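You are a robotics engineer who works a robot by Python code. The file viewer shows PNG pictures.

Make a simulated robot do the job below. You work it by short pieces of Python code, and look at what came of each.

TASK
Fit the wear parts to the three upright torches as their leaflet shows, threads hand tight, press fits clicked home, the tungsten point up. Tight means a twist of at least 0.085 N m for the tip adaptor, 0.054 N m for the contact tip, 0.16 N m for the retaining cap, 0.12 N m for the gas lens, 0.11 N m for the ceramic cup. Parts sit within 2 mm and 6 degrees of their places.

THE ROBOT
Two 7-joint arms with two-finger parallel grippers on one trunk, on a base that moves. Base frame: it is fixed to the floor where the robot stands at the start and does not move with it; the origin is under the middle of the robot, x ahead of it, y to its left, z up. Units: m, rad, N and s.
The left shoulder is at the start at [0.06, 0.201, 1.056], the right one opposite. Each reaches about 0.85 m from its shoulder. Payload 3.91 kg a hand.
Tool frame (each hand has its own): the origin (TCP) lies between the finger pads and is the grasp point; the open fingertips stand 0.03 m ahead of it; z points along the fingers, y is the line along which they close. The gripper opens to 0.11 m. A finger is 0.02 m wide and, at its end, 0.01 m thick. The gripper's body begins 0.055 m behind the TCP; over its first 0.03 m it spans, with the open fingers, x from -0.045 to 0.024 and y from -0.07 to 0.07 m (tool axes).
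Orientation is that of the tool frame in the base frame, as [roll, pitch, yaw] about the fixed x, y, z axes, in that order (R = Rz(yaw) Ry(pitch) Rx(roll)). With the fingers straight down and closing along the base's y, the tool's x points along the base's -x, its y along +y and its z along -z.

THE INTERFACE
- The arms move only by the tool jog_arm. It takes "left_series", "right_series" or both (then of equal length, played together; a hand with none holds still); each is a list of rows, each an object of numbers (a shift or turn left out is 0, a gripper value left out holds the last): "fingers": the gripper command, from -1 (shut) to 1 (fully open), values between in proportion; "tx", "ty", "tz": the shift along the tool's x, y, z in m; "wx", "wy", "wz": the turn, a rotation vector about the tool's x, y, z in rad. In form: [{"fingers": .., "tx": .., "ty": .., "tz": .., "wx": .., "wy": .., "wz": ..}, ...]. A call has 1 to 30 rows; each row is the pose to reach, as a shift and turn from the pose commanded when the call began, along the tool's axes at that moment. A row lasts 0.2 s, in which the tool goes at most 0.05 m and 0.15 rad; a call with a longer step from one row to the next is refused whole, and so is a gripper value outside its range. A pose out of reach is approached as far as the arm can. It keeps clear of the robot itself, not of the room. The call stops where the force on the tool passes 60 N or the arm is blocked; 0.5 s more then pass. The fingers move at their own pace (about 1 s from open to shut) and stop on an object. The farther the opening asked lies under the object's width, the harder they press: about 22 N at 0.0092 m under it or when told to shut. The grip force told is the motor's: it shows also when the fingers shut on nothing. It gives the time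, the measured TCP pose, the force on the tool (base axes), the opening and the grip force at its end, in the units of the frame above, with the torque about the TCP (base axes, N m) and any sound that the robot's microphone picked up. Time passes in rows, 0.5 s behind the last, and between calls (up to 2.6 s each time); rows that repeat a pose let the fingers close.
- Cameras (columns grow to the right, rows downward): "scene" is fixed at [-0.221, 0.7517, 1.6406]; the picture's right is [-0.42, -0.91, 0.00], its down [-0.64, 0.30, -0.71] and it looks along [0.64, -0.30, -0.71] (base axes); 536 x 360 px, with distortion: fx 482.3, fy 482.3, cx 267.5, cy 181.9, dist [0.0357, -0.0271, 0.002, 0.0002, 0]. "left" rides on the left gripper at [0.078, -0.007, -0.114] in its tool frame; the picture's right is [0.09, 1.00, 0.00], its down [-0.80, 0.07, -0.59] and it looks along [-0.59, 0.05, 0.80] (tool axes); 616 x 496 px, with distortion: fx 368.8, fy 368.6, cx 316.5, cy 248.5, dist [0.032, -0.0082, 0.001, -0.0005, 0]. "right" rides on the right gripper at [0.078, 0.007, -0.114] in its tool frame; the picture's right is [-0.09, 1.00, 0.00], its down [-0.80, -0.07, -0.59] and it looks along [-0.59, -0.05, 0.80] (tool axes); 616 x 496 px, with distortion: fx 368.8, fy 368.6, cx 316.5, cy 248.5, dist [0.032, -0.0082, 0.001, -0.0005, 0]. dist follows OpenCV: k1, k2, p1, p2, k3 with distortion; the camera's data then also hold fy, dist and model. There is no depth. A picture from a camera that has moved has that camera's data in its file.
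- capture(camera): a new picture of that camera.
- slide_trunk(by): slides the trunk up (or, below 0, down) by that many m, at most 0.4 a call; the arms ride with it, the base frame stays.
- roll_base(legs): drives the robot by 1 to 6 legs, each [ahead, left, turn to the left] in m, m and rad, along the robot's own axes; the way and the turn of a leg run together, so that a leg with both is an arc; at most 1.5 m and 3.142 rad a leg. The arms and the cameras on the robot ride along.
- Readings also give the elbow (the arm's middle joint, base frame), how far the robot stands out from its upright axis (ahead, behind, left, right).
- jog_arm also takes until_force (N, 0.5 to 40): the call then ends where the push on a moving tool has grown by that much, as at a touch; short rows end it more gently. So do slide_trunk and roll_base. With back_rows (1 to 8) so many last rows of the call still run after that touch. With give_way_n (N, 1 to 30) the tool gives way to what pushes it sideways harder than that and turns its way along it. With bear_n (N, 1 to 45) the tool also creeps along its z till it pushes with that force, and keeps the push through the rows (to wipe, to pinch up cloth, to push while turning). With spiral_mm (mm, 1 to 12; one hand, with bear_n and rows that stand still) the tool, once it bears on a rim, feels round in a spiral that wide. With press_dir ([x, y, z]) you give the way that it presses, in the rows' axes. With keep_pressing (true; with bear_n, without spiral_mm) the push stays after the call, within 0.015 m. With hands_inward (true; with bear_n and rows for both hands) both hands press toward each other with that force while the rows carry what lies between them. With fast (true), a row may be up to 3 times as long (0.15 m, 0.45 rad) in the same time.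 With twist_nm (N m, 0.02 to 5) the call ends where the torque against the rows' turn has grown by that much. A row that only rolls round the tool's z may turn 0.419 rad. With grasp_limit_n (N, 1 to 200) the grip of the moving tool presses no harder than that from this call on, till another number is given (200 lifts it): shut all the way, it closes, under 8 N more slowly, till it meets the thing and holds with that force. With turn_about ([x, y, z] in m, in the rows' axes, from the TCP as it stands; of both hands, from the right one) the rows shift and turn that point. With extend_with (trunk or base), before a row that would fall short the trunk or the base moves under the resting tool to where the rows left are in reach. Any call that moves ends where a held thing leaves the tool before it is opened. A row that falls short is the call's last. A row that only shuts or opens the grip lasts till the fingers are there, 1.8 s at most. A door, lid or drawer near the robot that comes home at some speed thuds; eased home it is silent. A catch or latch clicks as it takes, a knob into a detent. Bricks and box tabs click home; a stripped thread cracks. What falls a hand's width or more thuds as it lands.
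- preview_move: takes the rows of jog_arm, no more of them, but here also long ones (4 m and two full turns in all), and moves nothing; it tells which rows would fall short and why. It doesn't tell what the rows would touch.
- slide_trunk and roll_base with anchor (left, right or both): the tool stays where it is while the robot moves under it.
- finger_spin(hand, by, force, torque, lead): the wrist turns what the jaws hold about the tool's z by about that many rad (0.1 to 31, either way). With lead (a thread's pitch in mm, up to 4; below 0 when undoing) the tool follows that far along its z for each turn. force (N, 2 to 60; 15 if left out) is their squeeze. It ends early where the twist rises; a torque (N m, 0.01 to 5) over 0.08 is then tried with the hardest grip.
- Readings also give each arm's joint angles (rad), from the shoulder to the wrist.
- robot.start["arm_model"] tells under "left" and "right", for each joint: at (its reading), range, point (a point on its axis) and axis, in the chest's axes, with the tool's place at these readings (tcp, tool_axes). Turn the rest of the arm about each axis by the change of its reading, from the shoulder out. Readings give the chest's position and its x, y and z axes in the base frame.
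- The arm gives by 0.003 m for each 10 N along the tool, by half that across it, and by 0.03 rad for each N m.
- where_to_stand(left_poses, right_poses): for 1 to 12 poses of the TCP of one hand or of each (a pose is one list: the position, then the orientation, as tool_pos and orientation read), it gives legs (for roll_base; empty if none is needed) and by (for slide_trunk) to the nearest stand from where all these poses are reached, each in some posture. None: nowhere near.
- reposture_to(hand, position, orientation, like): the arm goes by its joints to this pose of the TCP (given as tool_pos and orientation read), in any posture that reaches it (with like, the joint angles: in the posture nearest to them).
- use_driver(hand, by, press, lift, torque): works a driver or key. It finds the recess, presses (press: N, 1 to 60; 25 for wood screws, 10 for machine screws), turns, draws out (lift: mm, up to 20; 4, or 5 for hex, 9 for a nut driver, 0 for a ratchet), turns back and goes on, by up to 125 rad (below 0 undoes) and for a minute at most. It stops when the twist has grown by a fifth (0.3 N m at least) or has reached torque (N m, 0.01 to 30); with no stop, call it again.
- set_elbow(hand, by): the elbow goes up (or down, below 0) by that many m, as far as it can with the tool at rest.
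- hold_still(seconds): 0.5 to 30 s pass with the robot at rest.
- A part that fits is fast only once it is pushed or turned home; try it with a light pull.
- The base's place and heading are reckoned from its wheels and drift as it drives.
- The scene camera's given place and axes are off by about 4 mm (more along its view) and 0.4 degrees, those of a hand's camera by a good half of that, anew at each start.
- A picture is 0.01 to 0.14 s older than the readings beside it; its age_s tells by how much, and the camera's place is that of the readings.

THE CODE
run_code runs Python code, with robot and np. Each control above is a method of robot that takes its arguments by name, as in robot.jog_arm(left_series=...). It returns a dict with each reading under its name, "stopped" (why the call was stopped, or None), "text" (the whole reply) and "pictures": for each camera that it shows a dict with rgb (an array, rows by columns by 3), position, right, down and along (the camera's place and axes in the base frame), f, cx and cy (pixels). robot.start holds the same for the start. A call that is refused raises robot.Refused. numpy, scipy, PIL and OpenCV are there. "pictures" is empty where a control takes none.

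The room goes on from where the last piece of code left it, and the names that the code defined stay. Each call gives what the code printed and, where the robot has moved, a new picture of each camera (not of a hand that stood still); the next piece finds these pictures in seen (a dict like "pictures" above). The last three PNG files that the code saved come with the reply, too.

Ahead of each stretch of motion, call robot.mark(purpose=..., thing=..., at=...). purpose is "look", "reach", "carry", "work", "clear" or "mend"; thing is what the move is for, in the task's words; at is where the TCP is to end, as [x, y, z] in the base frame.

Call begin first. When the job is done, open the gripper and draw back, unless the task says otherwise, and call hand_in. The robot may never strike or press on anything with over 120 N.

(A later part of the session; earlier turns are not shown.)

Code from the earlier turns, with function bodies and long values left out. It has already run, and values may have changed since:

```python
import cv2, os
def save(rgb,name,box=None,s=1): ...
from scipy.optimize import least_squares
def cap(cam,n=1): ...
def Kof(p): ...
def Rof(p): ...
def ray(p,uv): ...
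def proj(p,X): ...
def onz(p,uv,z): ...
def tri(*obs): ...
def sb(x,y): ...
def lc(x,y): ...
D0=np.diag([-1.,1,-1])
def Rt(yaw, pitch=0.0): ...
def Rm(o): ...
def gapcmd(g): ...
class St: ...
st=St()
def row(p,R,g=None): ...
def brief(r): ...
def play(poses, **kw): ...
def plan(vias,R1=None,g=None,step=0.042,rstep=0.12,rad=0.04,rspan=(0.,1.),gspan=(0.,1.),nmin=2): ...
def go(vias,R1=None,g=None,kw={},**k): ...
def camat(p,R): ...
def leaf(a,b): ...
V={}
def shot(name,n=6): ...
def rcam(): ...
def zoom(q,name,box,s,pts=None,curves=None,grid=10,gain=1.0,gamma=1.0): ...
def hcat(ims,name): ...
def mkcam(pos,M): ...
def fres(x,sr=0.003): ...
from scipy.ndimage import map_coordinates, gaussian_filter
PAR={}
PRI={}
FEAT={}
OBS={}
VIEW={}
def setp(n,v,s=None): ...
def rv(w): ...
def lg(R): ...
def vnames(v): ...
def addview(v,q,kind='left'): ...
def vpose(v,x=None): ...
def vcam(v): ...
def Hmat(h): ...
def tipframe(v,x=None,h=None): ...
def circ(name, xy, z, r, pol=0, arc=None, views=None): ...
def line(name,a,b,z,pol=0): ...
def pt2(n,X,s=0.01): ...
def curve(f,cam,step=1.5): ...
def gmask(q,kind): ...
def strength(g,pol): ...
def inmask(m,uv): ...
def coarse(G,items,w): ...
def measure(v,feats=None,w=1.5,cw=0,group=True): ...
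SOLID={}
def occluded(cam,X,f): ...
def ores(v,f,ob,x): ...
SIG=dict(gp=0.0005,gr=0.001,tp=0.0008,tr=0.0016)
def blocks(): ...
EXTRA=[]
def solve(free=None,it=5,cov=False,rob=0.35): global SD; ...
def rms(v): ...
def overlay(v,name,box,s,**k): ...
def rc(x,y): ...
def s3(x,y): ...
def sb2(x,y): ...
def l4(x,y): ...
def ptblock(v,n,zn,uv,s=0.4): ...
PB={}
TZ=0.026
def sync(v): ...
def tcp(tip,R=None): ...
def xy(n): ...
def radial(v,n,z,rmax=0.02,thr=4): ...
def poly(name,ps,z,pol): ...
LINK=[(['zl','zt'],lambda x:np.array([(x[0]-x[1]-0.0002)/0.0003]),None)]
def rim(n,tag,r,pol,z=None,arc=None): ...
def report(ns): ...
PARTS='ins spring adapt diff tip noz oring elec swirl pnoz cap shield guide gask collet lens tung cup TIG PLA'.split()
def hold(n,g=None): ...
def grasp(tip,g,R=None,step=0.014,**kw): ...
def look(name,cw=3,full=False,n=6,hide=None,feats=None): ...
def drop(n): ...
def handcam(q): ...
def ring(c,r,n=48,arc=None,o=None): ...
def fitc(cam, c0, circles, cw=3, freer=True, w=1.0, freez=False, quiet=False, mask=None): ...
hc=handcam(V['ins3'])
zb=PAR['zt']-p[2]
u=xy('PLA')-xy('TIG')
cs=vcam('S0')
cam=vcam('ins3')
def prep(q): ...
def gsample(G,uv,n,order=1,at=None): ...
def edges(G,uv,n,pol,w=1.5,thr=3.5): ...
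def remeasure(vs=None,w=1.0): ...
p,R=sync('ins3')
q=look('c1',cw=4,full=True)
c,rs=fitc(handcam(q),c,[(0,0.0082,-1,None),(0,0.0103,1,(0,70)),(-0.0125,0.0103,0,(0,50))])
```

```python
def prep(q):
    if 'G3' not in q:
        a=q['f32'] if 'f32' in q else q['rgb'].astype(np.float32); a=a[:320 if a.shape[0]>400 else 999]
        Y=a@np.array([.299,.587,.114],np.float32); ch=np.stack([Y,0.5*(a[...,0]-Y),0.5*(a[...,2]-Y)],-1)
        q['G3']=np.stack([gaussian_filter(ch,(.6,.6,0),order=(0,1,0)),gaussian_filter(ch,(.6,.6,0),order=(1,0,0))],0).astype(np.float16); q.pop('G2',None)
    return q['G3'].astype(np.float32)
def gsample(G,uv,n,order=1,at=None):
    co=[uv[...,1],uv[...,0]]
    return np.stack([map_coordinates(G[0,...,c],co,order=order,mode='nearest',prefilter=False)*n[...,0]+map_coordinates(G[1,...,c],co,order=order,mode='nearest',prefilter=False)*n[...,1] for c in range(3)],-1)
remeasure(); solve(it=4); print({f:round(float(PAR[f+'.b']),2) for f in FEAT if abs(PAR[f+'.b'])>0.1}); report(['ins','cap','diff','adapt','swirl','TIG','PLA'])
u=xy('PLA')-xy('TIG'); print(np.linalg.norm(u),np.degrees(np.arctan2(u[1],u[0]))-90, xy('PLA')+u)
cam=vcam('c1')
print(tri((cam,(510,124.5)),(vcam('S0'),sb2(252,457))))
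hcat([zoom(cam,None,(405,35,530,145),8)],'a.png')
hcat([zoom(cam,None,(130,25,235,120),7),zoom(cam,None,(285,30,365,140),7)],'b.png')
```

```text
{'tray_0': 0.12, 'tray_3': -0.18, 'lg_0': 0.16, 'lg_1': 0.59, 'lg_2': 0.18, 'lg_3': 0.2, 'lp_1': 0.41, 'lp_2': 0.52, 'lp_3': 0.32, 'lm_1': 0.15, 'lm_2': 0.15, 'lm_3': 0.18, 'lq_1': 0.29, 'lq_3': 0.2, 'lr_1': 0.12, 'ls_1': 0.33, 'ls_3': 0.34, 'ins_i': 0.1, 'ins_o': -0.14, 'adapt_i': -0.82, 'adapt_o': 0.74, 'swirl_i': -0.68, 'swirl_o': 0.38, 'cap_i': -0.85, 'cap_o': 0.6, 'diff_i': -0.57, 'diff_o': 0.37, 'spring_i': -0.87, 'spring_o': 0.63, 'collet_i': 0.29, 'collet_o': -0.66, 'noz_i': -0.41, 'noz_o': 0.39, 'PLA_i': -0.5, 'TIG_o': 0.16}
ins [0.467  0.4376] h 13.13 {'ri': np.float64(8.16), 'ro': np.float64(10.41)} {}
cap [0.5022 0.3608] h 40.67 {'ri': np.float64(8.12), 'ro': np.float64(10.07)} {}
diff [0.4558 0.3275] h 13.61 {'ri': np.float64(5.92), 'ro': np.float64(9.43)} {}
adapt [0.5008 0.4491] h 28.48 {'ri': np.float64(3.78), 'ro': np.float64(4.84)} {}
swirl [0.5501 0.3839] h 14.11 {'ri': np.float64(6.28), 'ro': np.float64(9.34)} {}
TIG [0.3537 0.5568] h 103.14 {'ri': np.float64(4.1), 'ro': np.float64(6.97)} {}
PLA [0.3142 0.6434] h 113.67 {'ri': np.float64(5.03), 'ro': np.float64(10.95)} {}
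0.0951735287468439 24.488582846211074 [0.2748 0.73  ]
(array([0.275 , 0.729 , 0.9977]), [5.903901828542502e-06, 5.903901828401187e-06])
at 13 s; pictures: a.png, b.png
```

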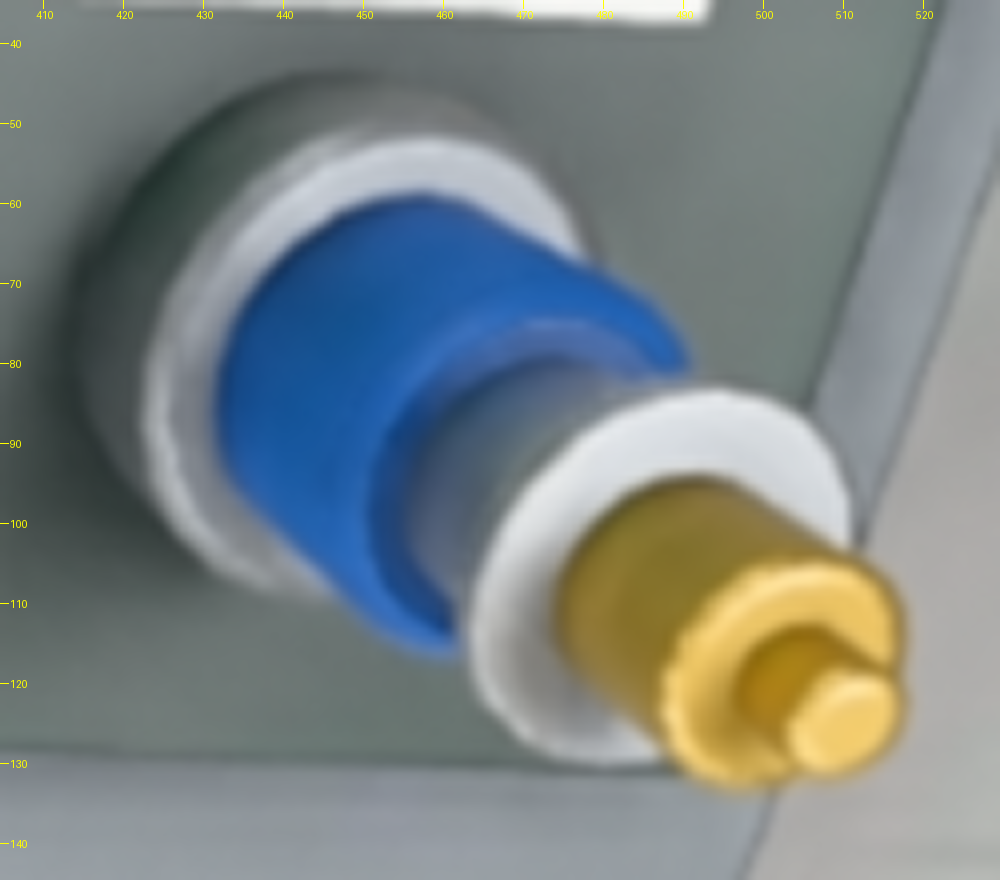

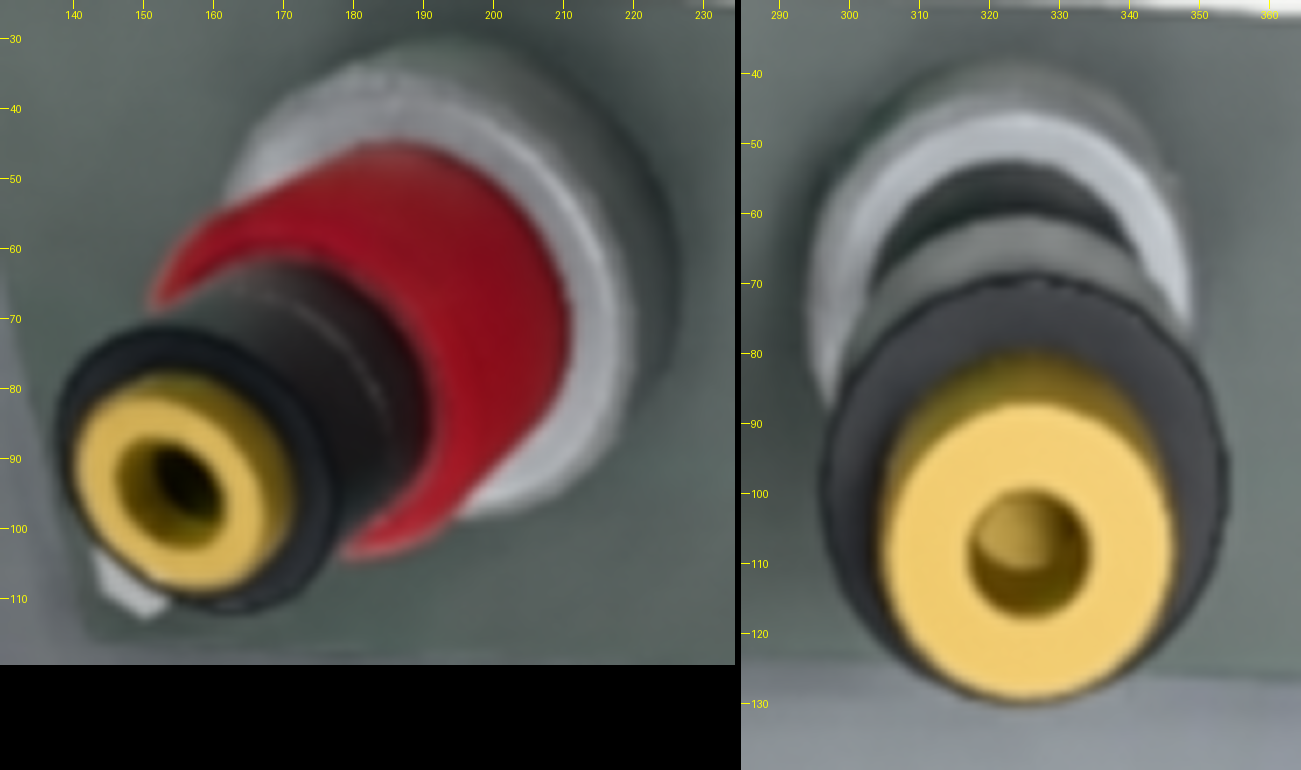

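```python
_ores=ores
def ores(v,f,ob,x):
    r=_ores(v,f,ob,x)
    return r-0.75*r.mean() if FEAT[f]['t']=='c' else r
for f in FEAT: PRI[f+'.b']=(0,0.1 if FEAT[f]['t']=='c' else 0.25)
PAR['MIG.x'],PAR['MIG.y']=0.275,0.7293
def zat(cam,n,uv):
    o,d=ray(cam,uv); t=((xy(n)-o[:2])@d[:2])/(d[:2]@d[:2]); X=o+t*d; return X[2],X[:2]-xy(n)
for k,uv in (('z',(510,124.5)),('zn',(502.8,119)),('zf',(487.5,107))):
    z,e=zat(cam,'MIG',uv); setp('MIG.'+k,z); print(k,z,e,radial('c1','MIG',z))
rim('MIG','s',3.2,1); rim('MIG','n',7.4,1,z='MIG.zn'); rim('MIG','f',13.2,1,z='MIG.zf'); rim('MIG','nb',7.7,-1,z='MIG.zf',arc='near')
SOLID['MIG']=lambda:(PAR['MIG.x'],PAR['MIG.y'],[(0.87,0.895,0.023),(0.895,0.935,0.017),(0.935,PAR['MIG.zf'],0.0135),(PAR['MIG.zf'],PAR['MIG.z'],0.008)])
PB[('MIG','S0')]=ptblock('S0','MIG','MIG.z',sb2(252,457),0.5); EXTRA[:]=list(PB.values())+LINK
for f in ('MIG_s','MIG_n','MIG_f','MIG_nb'): FEAT[f]['views']=lambda v:v not in('S0','L0')
for i in range(2): measure('c1',w=1.3); solve(it=3)
report(['MIG','PLA','TIG','ins'])
p,R=sync('ins3'); print(p[2]-PAR['zt'])
INS=[(0,0.0082,-1,None),(0,0.0103,1,(0,70)),(-0.013,0.0103,0,(0,50))]
hc,rs=fitc(handcam(V['c1']),[0,0,PAR['ins.z']-p[2]],INS)
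sync('c1')
def hand2w(c,R=None): return (st.R if R is None else R)@D0@np.array(c,float)
bot=hc+[0,0,-0.013]
tip=np.r_[xy('MIG'),PAR['MIG.z']+0.022]-hand2w(bot)
r=go([tcp(tip+[0,0,0.012]),tcp(tip)],rad=0.012,step=0.035)
q=look('m1',cw=4,full=True); report(['MIG','PLA','TIG'])
overlay('m1','a.png',(200,20,420,250),6)
```

```text
z 0.9973333150327692 [ 0. -0.] [(np.float64(3.1), -21.3)]
zn 0.988265002989714 [-0.  0.] [(np.float64(3.2), 16.5), (np.float64(3.6), 14.4), (np.float64(4.8), 5.7), (np.float64(5.4), 7.2), (np.float64(6.9), -10.8), (np.float64(7.4), -15.8), (np.float64(7.8), -13.8)]
zf 0.9662186813642846 [-0.0003  0.    ] [(np.float64(7.4), 5.0), (np.float64(8.1), 8.6), (np.float64(13.0), -27.0), (np.float64(13.3), -24.4)]
MIG [0.2752 0.7291] h 129.6 {'rs': np.float64(3.01), 'rn': np.float64(7.15), 'rf': np.float64(13.12), 'rnb': np.float64(7.75)} {'zn': np.float64(119.5), 'zf': np.float64(98.56)}
PLA [0.3142 0.6434] h 113.66 {'ri': np.float64(4.69), 'ro': np.float64(10.88)} {}
TIG [0.3538 0.5567] h 103.03 {'ri': np.float64(4.12), 'ro': np.float64(7.1)} {}
ins [0.4671 0.4376] h 12.94 {'ri': np.float64(8.17), 'ro': np.float64(10.32)} {}
0.005292000435329514
  circle at [1.35 0.35 7.65] r [ 8.3  10.56 10.42] n [42, 28, 20] med mm 0.029
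t 14.9 pos [0.2742 0.7279 1.0504] d(mm) [-1.8 -1.6  0.3] dR(mrad) [-2.   3.5 -0.4] F [-0.9, -0.1, 0.2] T [-0.01, 0.0, 0.0] gap 0.0197 grip 17.8 stop None
   > left joints allow a turn about the tool's z of: [2.269, -4.014]
m1 fit (17, 0.092) tip [0.2737 0.7276 1.0246] tilt [-4.3 -2.1] off [-2.32 -1.92  0.47] dR [-2.2  4.3 -2. ]
MIG [0.2755 0.7298] h 128.54 {'rs': np.float64(3.0), 'rn': np.float64(7.2), 'rf': np.float64(13.22), 'rnb': np.float64(7.75)} {'zn': np.float64(118.37), 'zf': np.float64(97.23)}
PLA [0.3144 0.6435] h 113.55 {'ri': np.float64(4.73), 'ro': np.float64(10.91)} {}
TIG [0.3539 0.5568] h 102.98 {'ri': np.float64(4.12), 'ro': np.float64(7.14)} {}
at 15 s; pictures: scene, left, a.png
```

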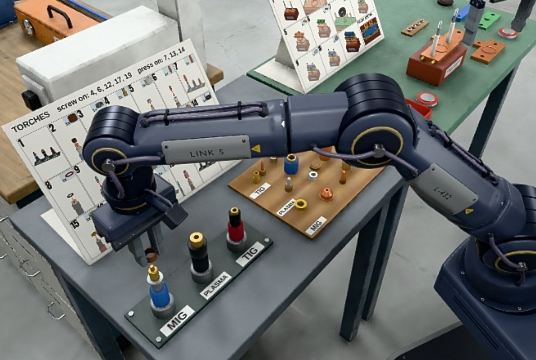

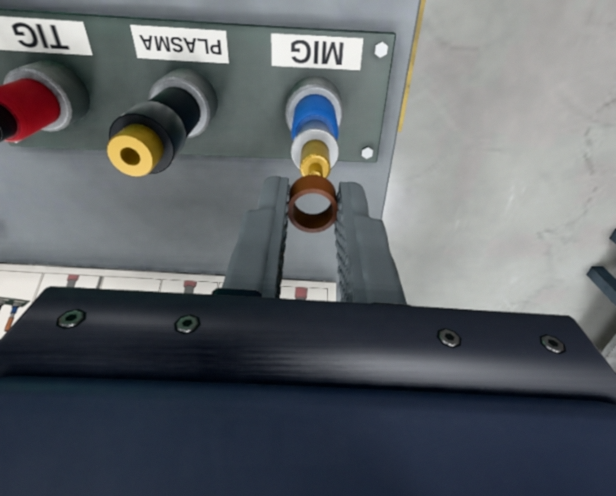

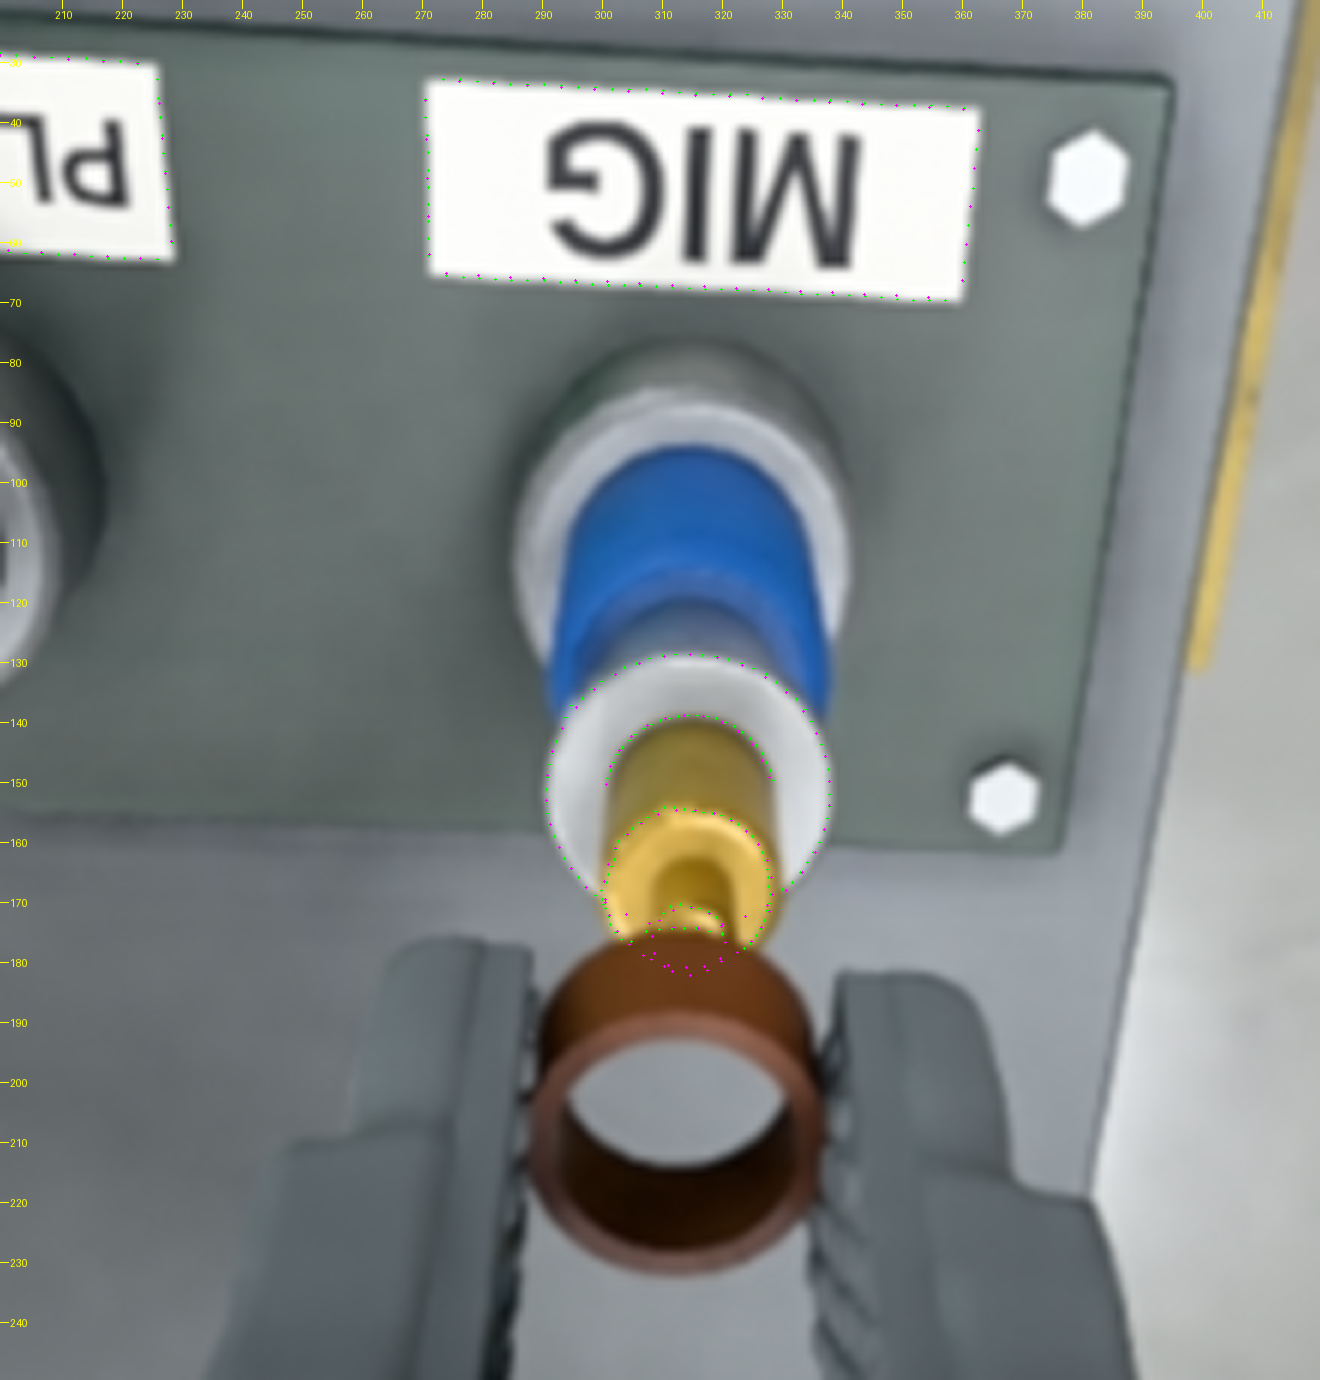

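```python
st.held=None
def hidepoly(q):
    if st.held is None: return []
    c,segs=st.held; hc=handcam(q); out=[]
    for z0,z1,r_ in segs: out.append(proj(hc,np.r_[ring(c+[0,0,z0],r_+0.001)[0],ring(c+[0,0,z1],r_+0.001)[0]]))
    return out
_shot=shot
def shot(name,n=6):
    q=_shot(name,n); q['hide']=hidepoly(q); return q
hc=np.array([0.00085,0.00035,0.0086]); bot=hc+[0,0,-0.013]
st.held=(bot,[(0,0.013,0.0104)])
V['m1']['hide']=hidepoly(V['m1']); V['c1']['hide']=hidepoly(V['c1']); V['ins3']['hide']=hidepoly(V['ins3'])
measure('m1',w=1.0); solve(it=3); report(['MIG']); sync('m1')
def where(v,n,z=None):
    p,R=tipframe(v); b=p+R@D0@st.held[0]; e=np.r_[b[:2]-xy(n),b[2]-PAR[z or n+'.z']]; print('  part foot from',n,np.round(e*1e3,2)); return e
def aim(n,z,R=None):
    R=st.R if R is None else R
    return tcp(np.r_[xy(n),z]-rv(st.dR)@R@D0@st.held[0],R)
where('m1','MIG','MIG.zn')
t=aim('MIG',PAR['MIG.zn']+0.003)
r=go([t+[0,0,0.022],t],rad=0.004,step=0.012)
q=look('m2',cw=3); where('m2','MIG','MIG.zn')
overlay('m2','a.png',(250,90,380,250),8)
```

```text
MIG [0.2755 0.7298] h 128.53 {'rs': np.float64(3.02), 'rn': np.float64(7.16), 'rf': np.float64(13.26), 'rnb': np.float64(7.73)} {'zn': np.float64(118.3), 'zf': np.float64(97.2)}
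  part foot from MIG [-1.12 -1.6  34.01]
t 16.4 pos [0.2747 0.7301 1.0198] d(mm) [-2.5 -1.   0.7] dR(mrad) [-2.   3.5 -0.4] F [0.2, -0.3, 0.0] T [-0.01, 0.02, -0.01] gap 0.0197 grip 17.3 stop None
   > left joints allow a turn about the tool's z of: [2.269, -4.014]
m2 fit (15, 0.092) tip [0.2756 0.7301 0.9929] tilt [-4.6 -1.6] off [-1.55 -1.04 -0.25] dR [-1.6  4.6 -1.2]
  part foot from MIG [0.77 0.87 2.25]
at 16 s; pictures: scene, left, a.png
```

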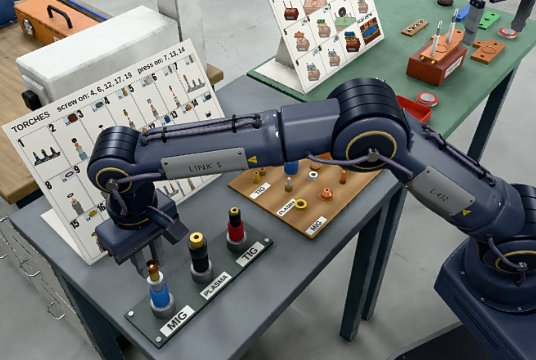

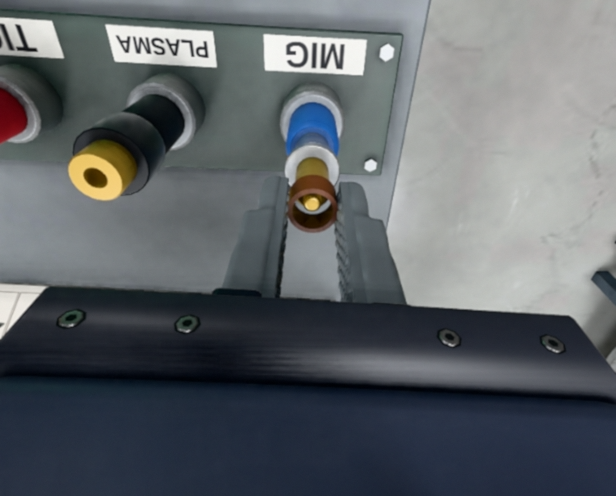

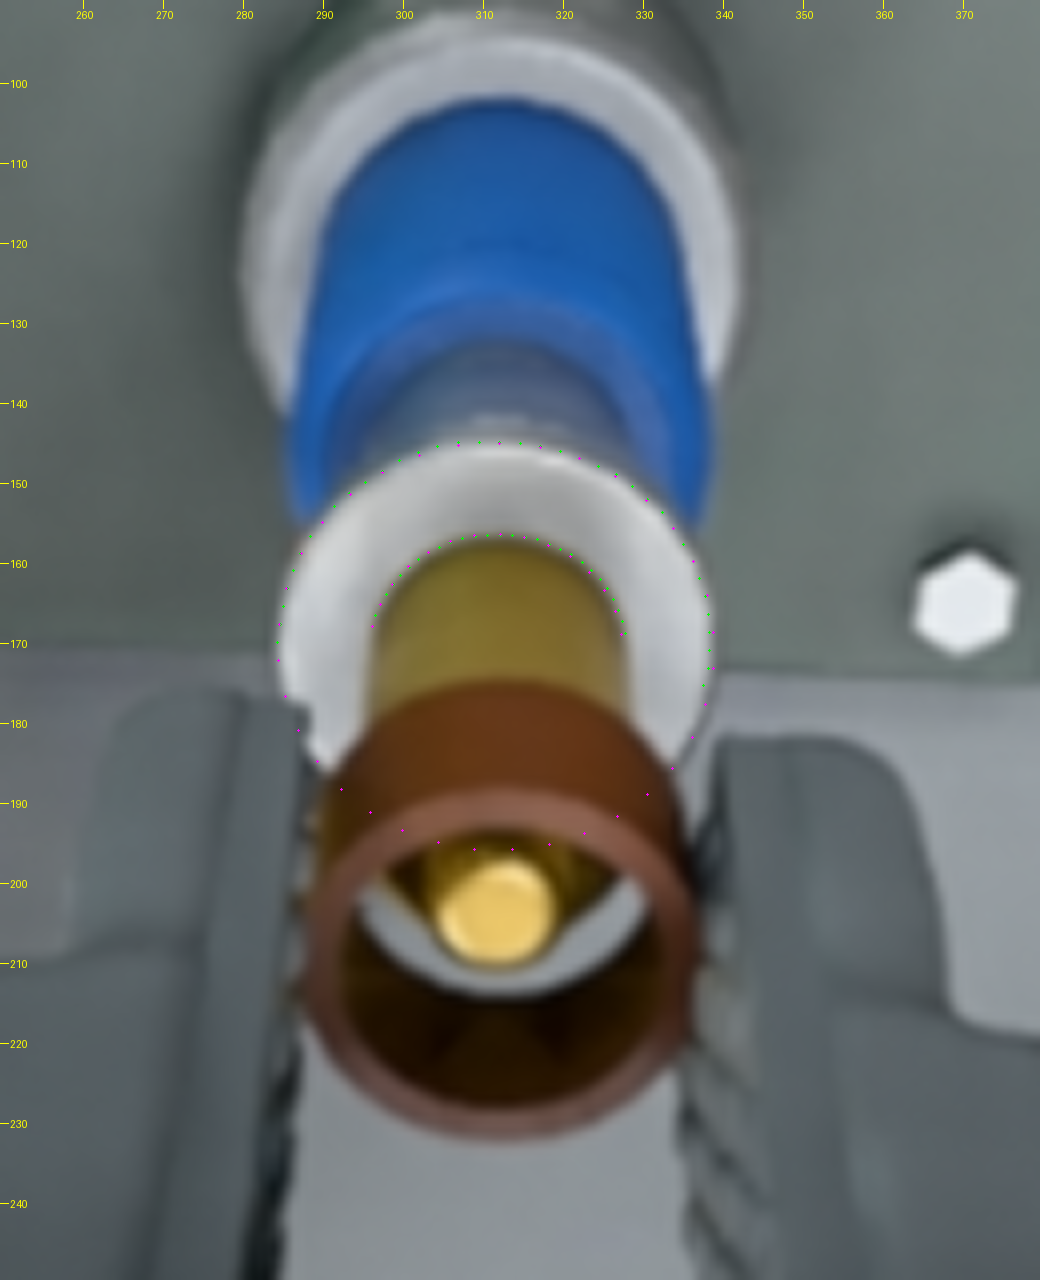

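```python
def zrows(t0,segs,g=None):
    # from TCP t0 down: segs = [(drop in m, step in m), ...]
    out=[]; z=0
    for d,s in segs:
        n=max(1,int(np.ceil(abs(d)/s-1e-6)))
        for i in range(n): z+=d/n; out.append((t0-np.array([0,0,z]),st.R,g))
    return out
def resync():
    # after a stop the aim is taken to be where the tool stands
    st.p=np.array(st.r['left_tool_pos'])-st.rdoff
def note_rd(): st.rdoff=np.array(st.r['left_tool_pos'])-st.p
note_rd()
e=where('m2','MIG','MIG.zn'); t0=st.p-np.r_[e[:2]*0.9,0]
ps=zrows(t0,[(0.0003,.001),(0.0045,.0011),(0.015,.004),(0.006,.001)])
print(len(ps),ps[-1][0])
r=play(ps,until_force=3.0)
if r['stopped']: resync()
q=look('m3',cw=3); where('m3','MIG','MIG.zf')
overlay('m3','a.png',(250,110,380,260),8)
```

```text
part foot from MIG [0.77 0.87 2.25]
16 [0.2765 0.7303 0.9933]
t 18.5 pos [0.2752 0.73   1.0167] d(mm) [-2.  -1.1 -2.4] dR(mrad) [-0.9  3.9 -0.4] F [0.3, 1.7, 0.7] T [0.08, 0.02, 0.0] gap 0.0197 grip 17.3 stop stopped in row 8 (left hand): the force on the tool changed by as much as was asked; the commanded pose now lies on the row's line, as far along as the tool got
   > left joints allow a turn about the tool's z of: [2.269, -4.014]
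   > stopped in row 8 (left hand): the force on the tool changed by as much as was asked; the commanded pose now lies on the row's line, as far along as the tool got
m3 fit (15, 0.08) tip [0.2751 0.7289 0.9898] tilt [-4.6  0.6] off [-2.52 -2.07 -0.21] dR [ 0.6  4.6 -1. ]
  part foot from MIG [ 0.3  -0.24 20.29]
at 18 s; pictures: scene, left, a.png
```

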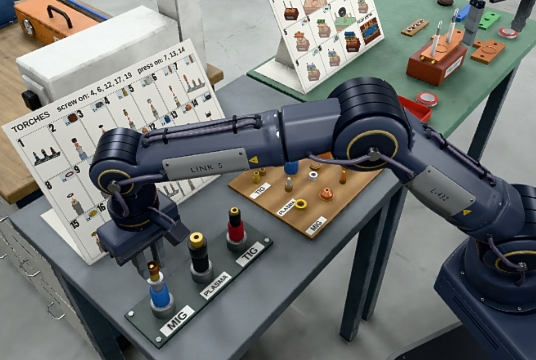

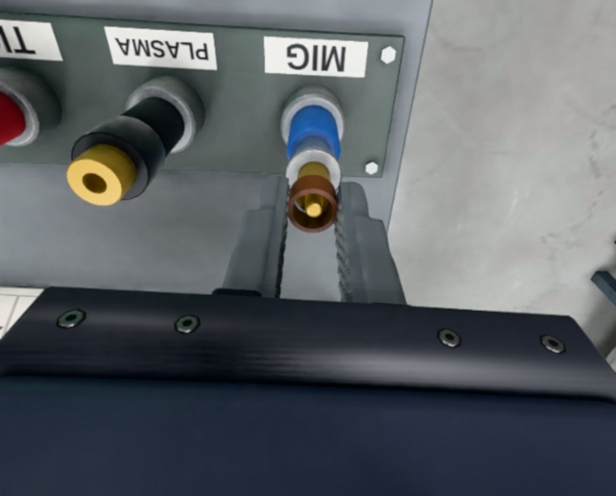

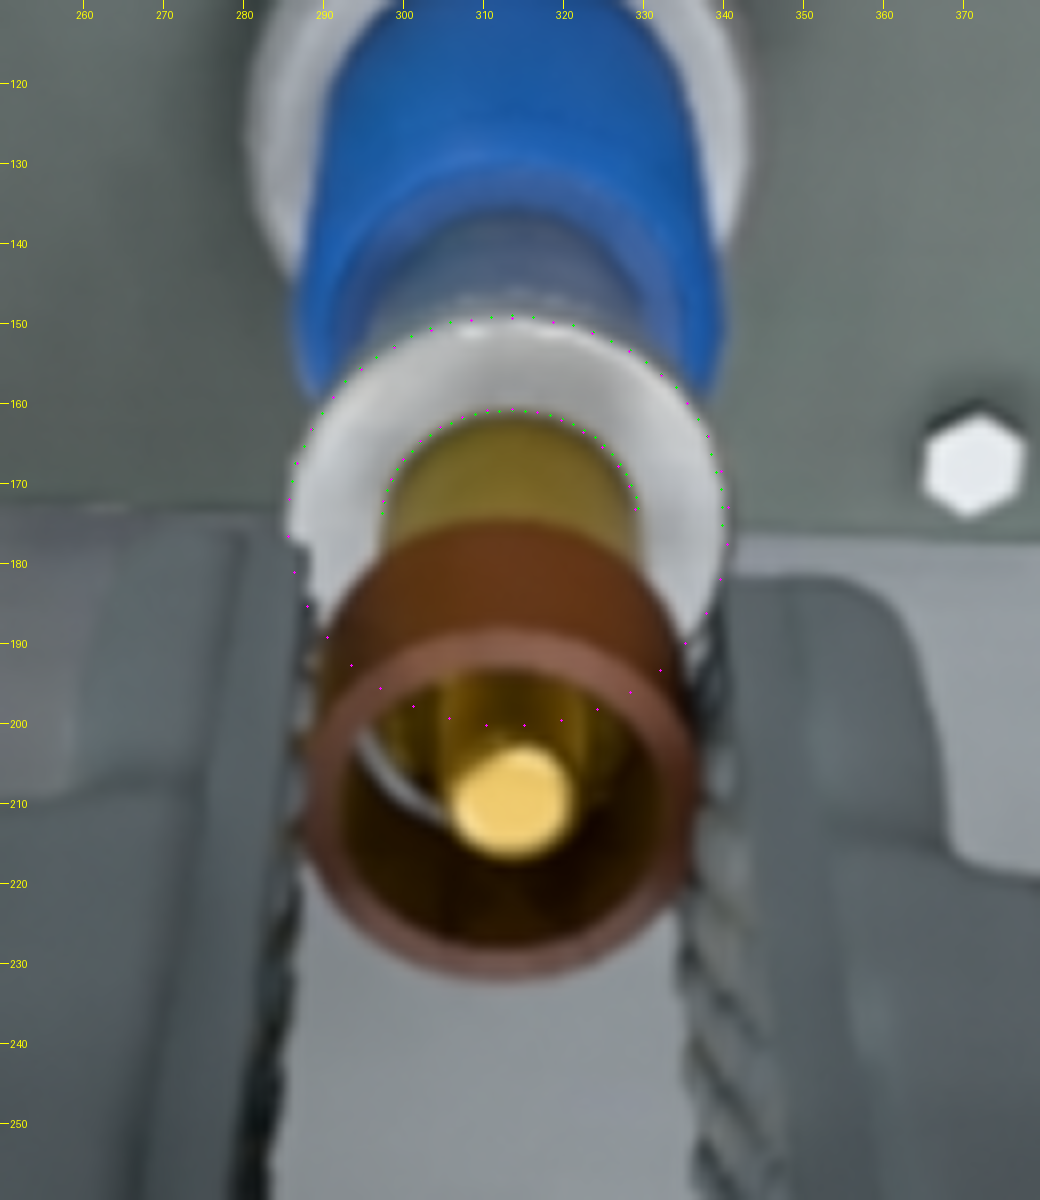

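```python
st.p[:2]=t0[:2]; sync_=sync
V['m3']['cmd']=(st.p.copy(),st.R.copy()); sync('m3'); note_rd()
def down(dxy,segs,F,**kw):
    note_rd(); t0=st.p+np.r_[dxy,0]; ps=zrows(t0,segs); assert len(ps)<=30,len(ps)
    r=play(ps,until_force=F,**kw)
    if r['stopped']: resync(); st.p[:2]=t0[:2]
    return r
r=down([0.0001,0.0005],[(0.0003,.001),(0.003,.001),(0.013,.0035),(0.008,.001)],5.0)
q=look('m4',cw=3); where('m4','MIG','MIG.zf')
overlay('m4','a.png',(250,110,380,260),8)
```

```text
t 22.3 pos [0.2742 0.7305 0.9957] d(mm) [ -2.3   0.2 -20.3] dR(mrad) [-0.9  3.9 -0.4] F [-1.2, -0.4, 1.2] T [0.04, -0.02, 0.02] gap 0.0197 grip 17.3 stop stopped in row 16 (left hand): the force on the tool changed by as much as was asked; the commanded pose now lies on the row's line, as far along as the tool got
   > left joints allow a turn about the tool's z of: [2.443, -4.014]
   > stopped in row 16 (left hand): the force on the tool changed by as much as was asked; the commanded pose now lies on the row's line, as far along as the tool got
m4 fit (14, 0.084) tip [0.2752 0.7299 0.969 ] tilt [-3.3 -0.2] off [-1.39 -0.96 -0.02] dR [-0.2  3.3 -0.8]
  part foot from MIG [ 0.34  0.67 -0.52]
at 22 s; pictures: scene, left, a.png
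```

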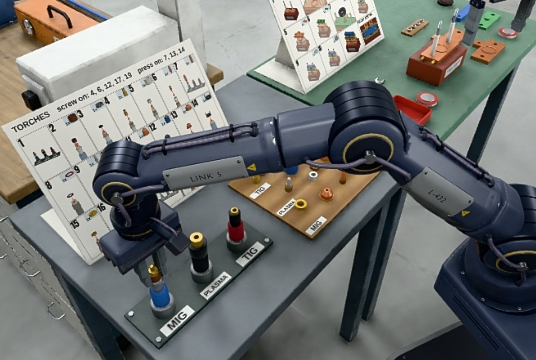

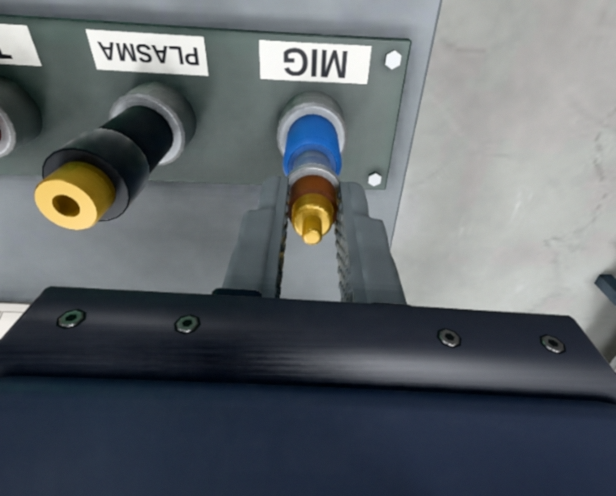

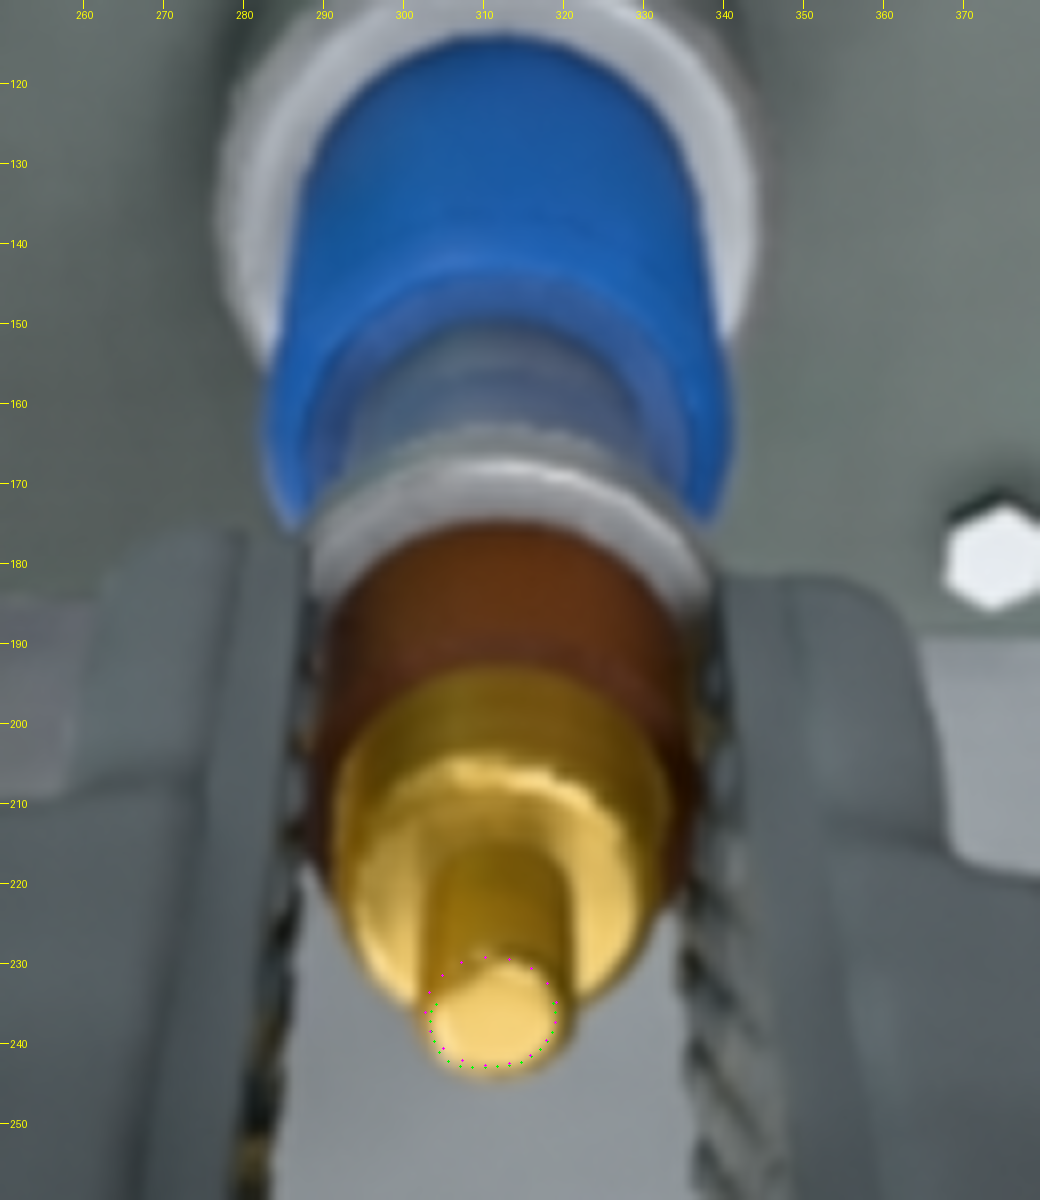

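```python
hcam=handcam(V['ins2'])
def onx(cam,uv,x):
    o,d=ray(cam,uv); return o+d*(x-o[0])/d[0]
for uv in ((246,176),(240,190),(236,207),(221,210),(212,240),(192,284),(380,187),(389,219),(404,222),(413,252),(432,298)): print(uv,np.round(onx(hcam,uv,-0.008)*1e3,1))
hcam=handcam(V['leaf2'])
for uv in ((50,288),(310,299),(570,317),(5,285),(30,280)): print(uv,np.round(onx(hcam,uv,-0.024)*1e3,1),np.round(onx(hcam,uv,-0.012)*1e3,1))
solve(it=3,cov=True); report(PARTS)
def boxes(g):
    B=[(-0.024,0.045,-0.07,0.07,0.079,0.12)]
    for s in(-1,1):
        for z0,z1,t,w in((0,0.019,0.013,0.010),(0.019,0.079,0.024,0.012)): B.append((-w,w,min(s*g/2,s*(g/2+t)),max(s*g/2,s*(g/2+t)),z0,z1))
    return B
def clear(tip,yaw,g,skip=()):
    c,s=np.cos(np.radians(yaw)),np.sin(np.radians(yaw)); best=(1,None)
    for k,fn in SOLID.items():
        if k in skip: continue
        x,y,segs=fn(); dx,dy=x-tip[0],y-tip[1]; a,b=c*dx+s*dy,-s*dx+c*dy
        for z0,z1,r_ in segs:
            for x0,x1,y0,y1,h0,h1 in boxes(g):
                d=np.hypot(max(x0-a,0,a-x1),max(y0-b,0,b-y1))-r_; dz=tip[2]+h0-z1
                d=np.hypot(max(d,0),dz) if dz>0 else d
                if d<best[0]: best=(d,k)
    return round(float(best[0])*1e3,1),best[1]
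def yaws(n,h,g,skip=()):
    print(n,[(y,)+clear([*xy(n),PAR['zt']+h],y,g,(n,)+tuple(skip)) for y in range(-120,121,15)])
yaws('spring',0.0015,0.03); yaws('adapt',0.006,0.028); yaws('diff',0.004,0.03); yaws('tip',0.016,0.02); yaws('noz',0.035,0.04)
```

```text
(246, 176) [ -8.  -27.7  -0.9]
(240, 190) [ -8.  -28.2  11.5]
(236, 207) [ -8.  -27.5  24.4]
(221, 210) [ -8.  -32.2  27.2]
(212, 240) [ -8.  -31.3  45.3]
(192, 284) [ -8.  -32.   65.7]
(380, 187) [-8.  28.  -0.5]
(389, 219) [-8.  27.7 25. ]
(404, 222) [-8.  32.9 26.3]
(413, 252) [-8.  32.2 44.4]
(432, 298) [-8.  32.9 65.4]
(50, 288) [-24.  -51.1  86.3] [-12.  -61.6  74.1]
(310, 299) [-24.   -1.8  85.3] [-12.   -1.   72.9]
(570, 317) [-24.   52.   85.8] [-12.   65.1  73.5]
(5, 285) [-24.  -59.2  86.1] [-12.  -71.5  73.9]
(30, 280) [-24.  -55.8  84.4] [-12.  -67.4  71.8]
ins [0.467  0.4377] h 12.96 {'ri': np.float64(8.18), 'ro': np.float64(10.32)} {}
spring [0.5564 0.3   ] h 7.04 {'ri': np.float64(8.21), 'ro': np.float64(10.05)} {}
adapt [0.5008 0.4492] h 28.51 {'ri': np.float64(3.32), 'ro': np.float64(5.2)} {}
diff [0.4558 0.3275] h 13.63 {'ri': np.float64(5.76), 'ro': np.float64(9.52)} {}
tip [0.4179 0.2726] h 33.31 {} {}
noz [0.5075 0.2674] h 76.83 {'ri': np.float64(7.37), 'ro': np.float64(10.13)} {}
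oring [0.5863 0.2122] h 4.78 {} {}
elec [0.4478 0.3943] h 35.48 {'ro': np.float64(3.14)} {}
swirl [0.5501 0.384 ] h 14.04 {'ri': np.float64(5.91), 'ro': np.float64(9.48)} {}
pnoz [0.5359 0.1965] h 21.32 {} {}
cap [0.5021 0.3609] h 40.72 {'ri': np.float64(7.82), 'ro': np.float64(10.32)} {}
shield [0.3947 0.3275] h 19.43 {'ri': np.float64(2.27)} {}
guide [0.4624 0.1846] h 9.12 {} {}
gask [0.3909 0.3932] h 10.76 {'ri': np.float64(7.12), 'ro': np.float64(13.13)} {}
collet [0.519  0.4264] h 40.26 {'ri': np.float64(1.63), 'ro': np.float64(2.72)} {}
lens [0.4551 0.2406] h 24.62 {'ri': np.float64(2.49), 'ro': np.float64(9.57)} {}
tung [0.5617 0.3357] h 83.69 {} {}
cup [0.566  0.2546] h 51.75 {'ri': np.float64(4.8), 'ro': np.float64(7.3)} {}
TIG [0.3537 0.557 ] h 103.02 {'ri': np.float64(4.12), 'ro': np.float64(7.11)} {}
PLA [0.3142 0.6437] h 113.59 {'ri': np.float64(4.81), 'ro': np.float64(10.84)} {}
spring [(-120, 3.7, 'noz'), (-105, 3.7, 'noz'), (-90, 3.7, 'noz'), (-75, 3.7, 'noz'), (-60, 2.7, 'tung'), (-45, -1.5, 'tung'), (-30, -1.9, 'wst'), (-15, -6.0, 'wst'), (0, -6.6, 'cup'), (15, -5.7, 'wst'), (30, -7.3, 'cup'), (45, -1.5, 'tung'), (60, -1.5, 'tung'), (75, -1.5, 'tung'), (90, -1.5, 'tung'), (105, -1.5, 'tung'), (120, -1.5, 'tung')]
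adapt [(-120, -6.5, 'collet'), (-105, -1.2, 'collet'), (-90, 4.3, 'collet'), (-75, 8.5, 'collet'), (-60, 13.0, 'collet'), (-45, 13.7, 'collet'), (-30, 9.1, 'collet'), (-15, 5.0, 'collet'), (0, -0.2, 'collet'), (15, -6.5, 'collet'), (30, -6.5, 'collet'), (45, -6.5, 'collet'), (60, -6.5, 'collet'), (75, -1.2, 'collet'), (90, 4.3, 'collet'), (105, 8.5, 'collet'), (120, 13.0, 'collet')]
diff [(-120, 6.2, 'noz'), (-105, 6.2, 'noz'), (-90, 5.0, 'cap'), (-75, -0.9, 'cap'), (-60, 0.3, 'cap'), (-45, -0.2, 'cap'), (-30, -0.1, 'cap'), (-15, 7.2, 'cap'), (0, 6.2, 'noz'), (15, 6.2, 'noz'), (30, 6.2, 'noz'), (45, 6.2, 'noz'), (60, 6.2, 'noz'), (75, 6.4, 'shield'), (90, 5.0, 'cap'), (105, -0.9, 'cap'), (120, 0.3, 'cap')]
tip [(-120, 11.2, 'lens'), (-105, 11.1, 'lens'), (-90, 14.6, 'lens'), (-75, 18.3, 'noz'), (-60, 18.2, 'noz'), (-45, 20.3, 'noz'), (-30, 24.7, 'shield'), (-15, 20.2, 'shield'), (0, 17.8, 'shield'), (15, 12.5, 'lens'), (30, 10.8, 'lens'), (45, 11.5, 'lens'), (60, 11.2, 'lens'), (75, 11.1, 'lens'), (90, 14.6, 'lens'), (105, 18.4, 'noz'), (120, 22.3, 'noz')]
noz [(-120, 2.7, 'cup'), (-105, 3.6, 'cup'), (-90, 2.7, 'cup'), (-75, 5.5, 'cup'), (-60, 15.5, 'cup'), (-45, 17.7, 'lens'), (-30, 20.3, 'lens'), (-15, 26.5, 'lens'), (0, 31.3, 'tung'), (15, 28.3, 'cup'), (30, 19.4, 'cup'), (45, 8.6, 'cup'), (60, 2.7, 'cup'), (75, 3.6, 'cup'), (90, 2.7, 'cup'), (105, 5.5, 'cup'), (120, 15.5, 'cup')]
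at 22 s; pictures: none, as the robot has not moved
```

```python
def boxes(g):
    B=[(-0.024,0.045,-0.07,0.07,0.081,0.12)]
    for s in(-1,1):
        for z0,z1,t,w in((0,0.024,0.0105,0.0095),(0.024,0.081,0.0155,0.011)): B.append((-w,w,min(s*g/2,s*(g/2+t)),max(s*g/2,s*(g/2+t)),z0,z1))
    return B
print(clear([*xy('spring'),PAR['zt']+0.0015],-68,0.032,('spring',)))
for f in ('MIG_nb',): FEAT[f]['on']=False
def release(g,up,n=None):
    robot.mark(purpose='clear',thing=n,at=(st.p+[0,0,up]).tolist())
    r=play([(st.p.copy(),st.R,g)]); st.held=None; return r
def travel(n,thing,h,yaw,g,zup=1.04,zover=0.985,rad=(0.05,0.04),rspan=(0.1,0.8),dxy=(0,0)):
    R=Rt(yaw); t=tcp([*(xy(n)+dxy),PAR['zt']+h],R)
    robot.mark(purpose='reach',thing=thing,at=t.tolist())
    a=st.p.copy(); a[2]=zup+TZ; b=t.copy(); b[2]=zover+TZ
    return go([a,b,t],R,g,rad=rad,rspan=rspan,gspan=(0.1,0.7))
release(0.032,0.06,'insulator')
r=travel('spring','spring',0.025,-68,0.032,zup=1.06,zover=1.02,rad=(0.05,0.05))
q=look('sp1',cw=4,full=True); report(['spring','tung','cup','noz'])
overlay('sp1','a.png',(0,0,616,300),2.6)
```

```text
(5.6, 'tung')
t 23.0 pos [0.2741 0.7309 0.9948] d(mm) [-2.5  0.1 -0.2] dR(mrad) [-2.8  5.3 -0.4] F [0.1, -1.0, 0.3] T [-0.01, 0.0, 0.02] gap 0.0318 grip 0.0 stop None
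   > left joints allow a turn about the tool's z of: [2.443, -4.014]
t 27.7 pos [0.5545 0.3002 0.9188] d(mm) [-3.3 -0.7 -0.2] dR(mrad) [-5.2 -0.4  3.2] F [0.3, -0.9, 0.7] T [-0.02, 0.01, -0.02] gap 0.0318 grip 0.1 stop None
   > left joints allow a turn about the tool's z of: [2.094, -4.712]
sp1 fit (7, 0.138) tip [0.5551 0.3021 0.8934] tilt [ 0.8 -4.8] off [-2.72  1.17  0.4 ] dR [-4.8 -0.8  0.7]
spring [0.5553 0.2998] h 6.95 {'ri': np.float64(8.4), 'ro': np.float64(9.83)} {}
tung [0.5607 0.3354] h 83.72 {} {}
cup [0.5649 0.2543] h 51.73 {'ri': np.float64(4.8), 'ro': np.float64(7.3)} {}
noz [0.5065 0.2671] h 76.82 {'ri': np.float64(7.37), 'ro': np.float64(10.12)} {}
at 28 s; pictures: scene, left, a.png
```

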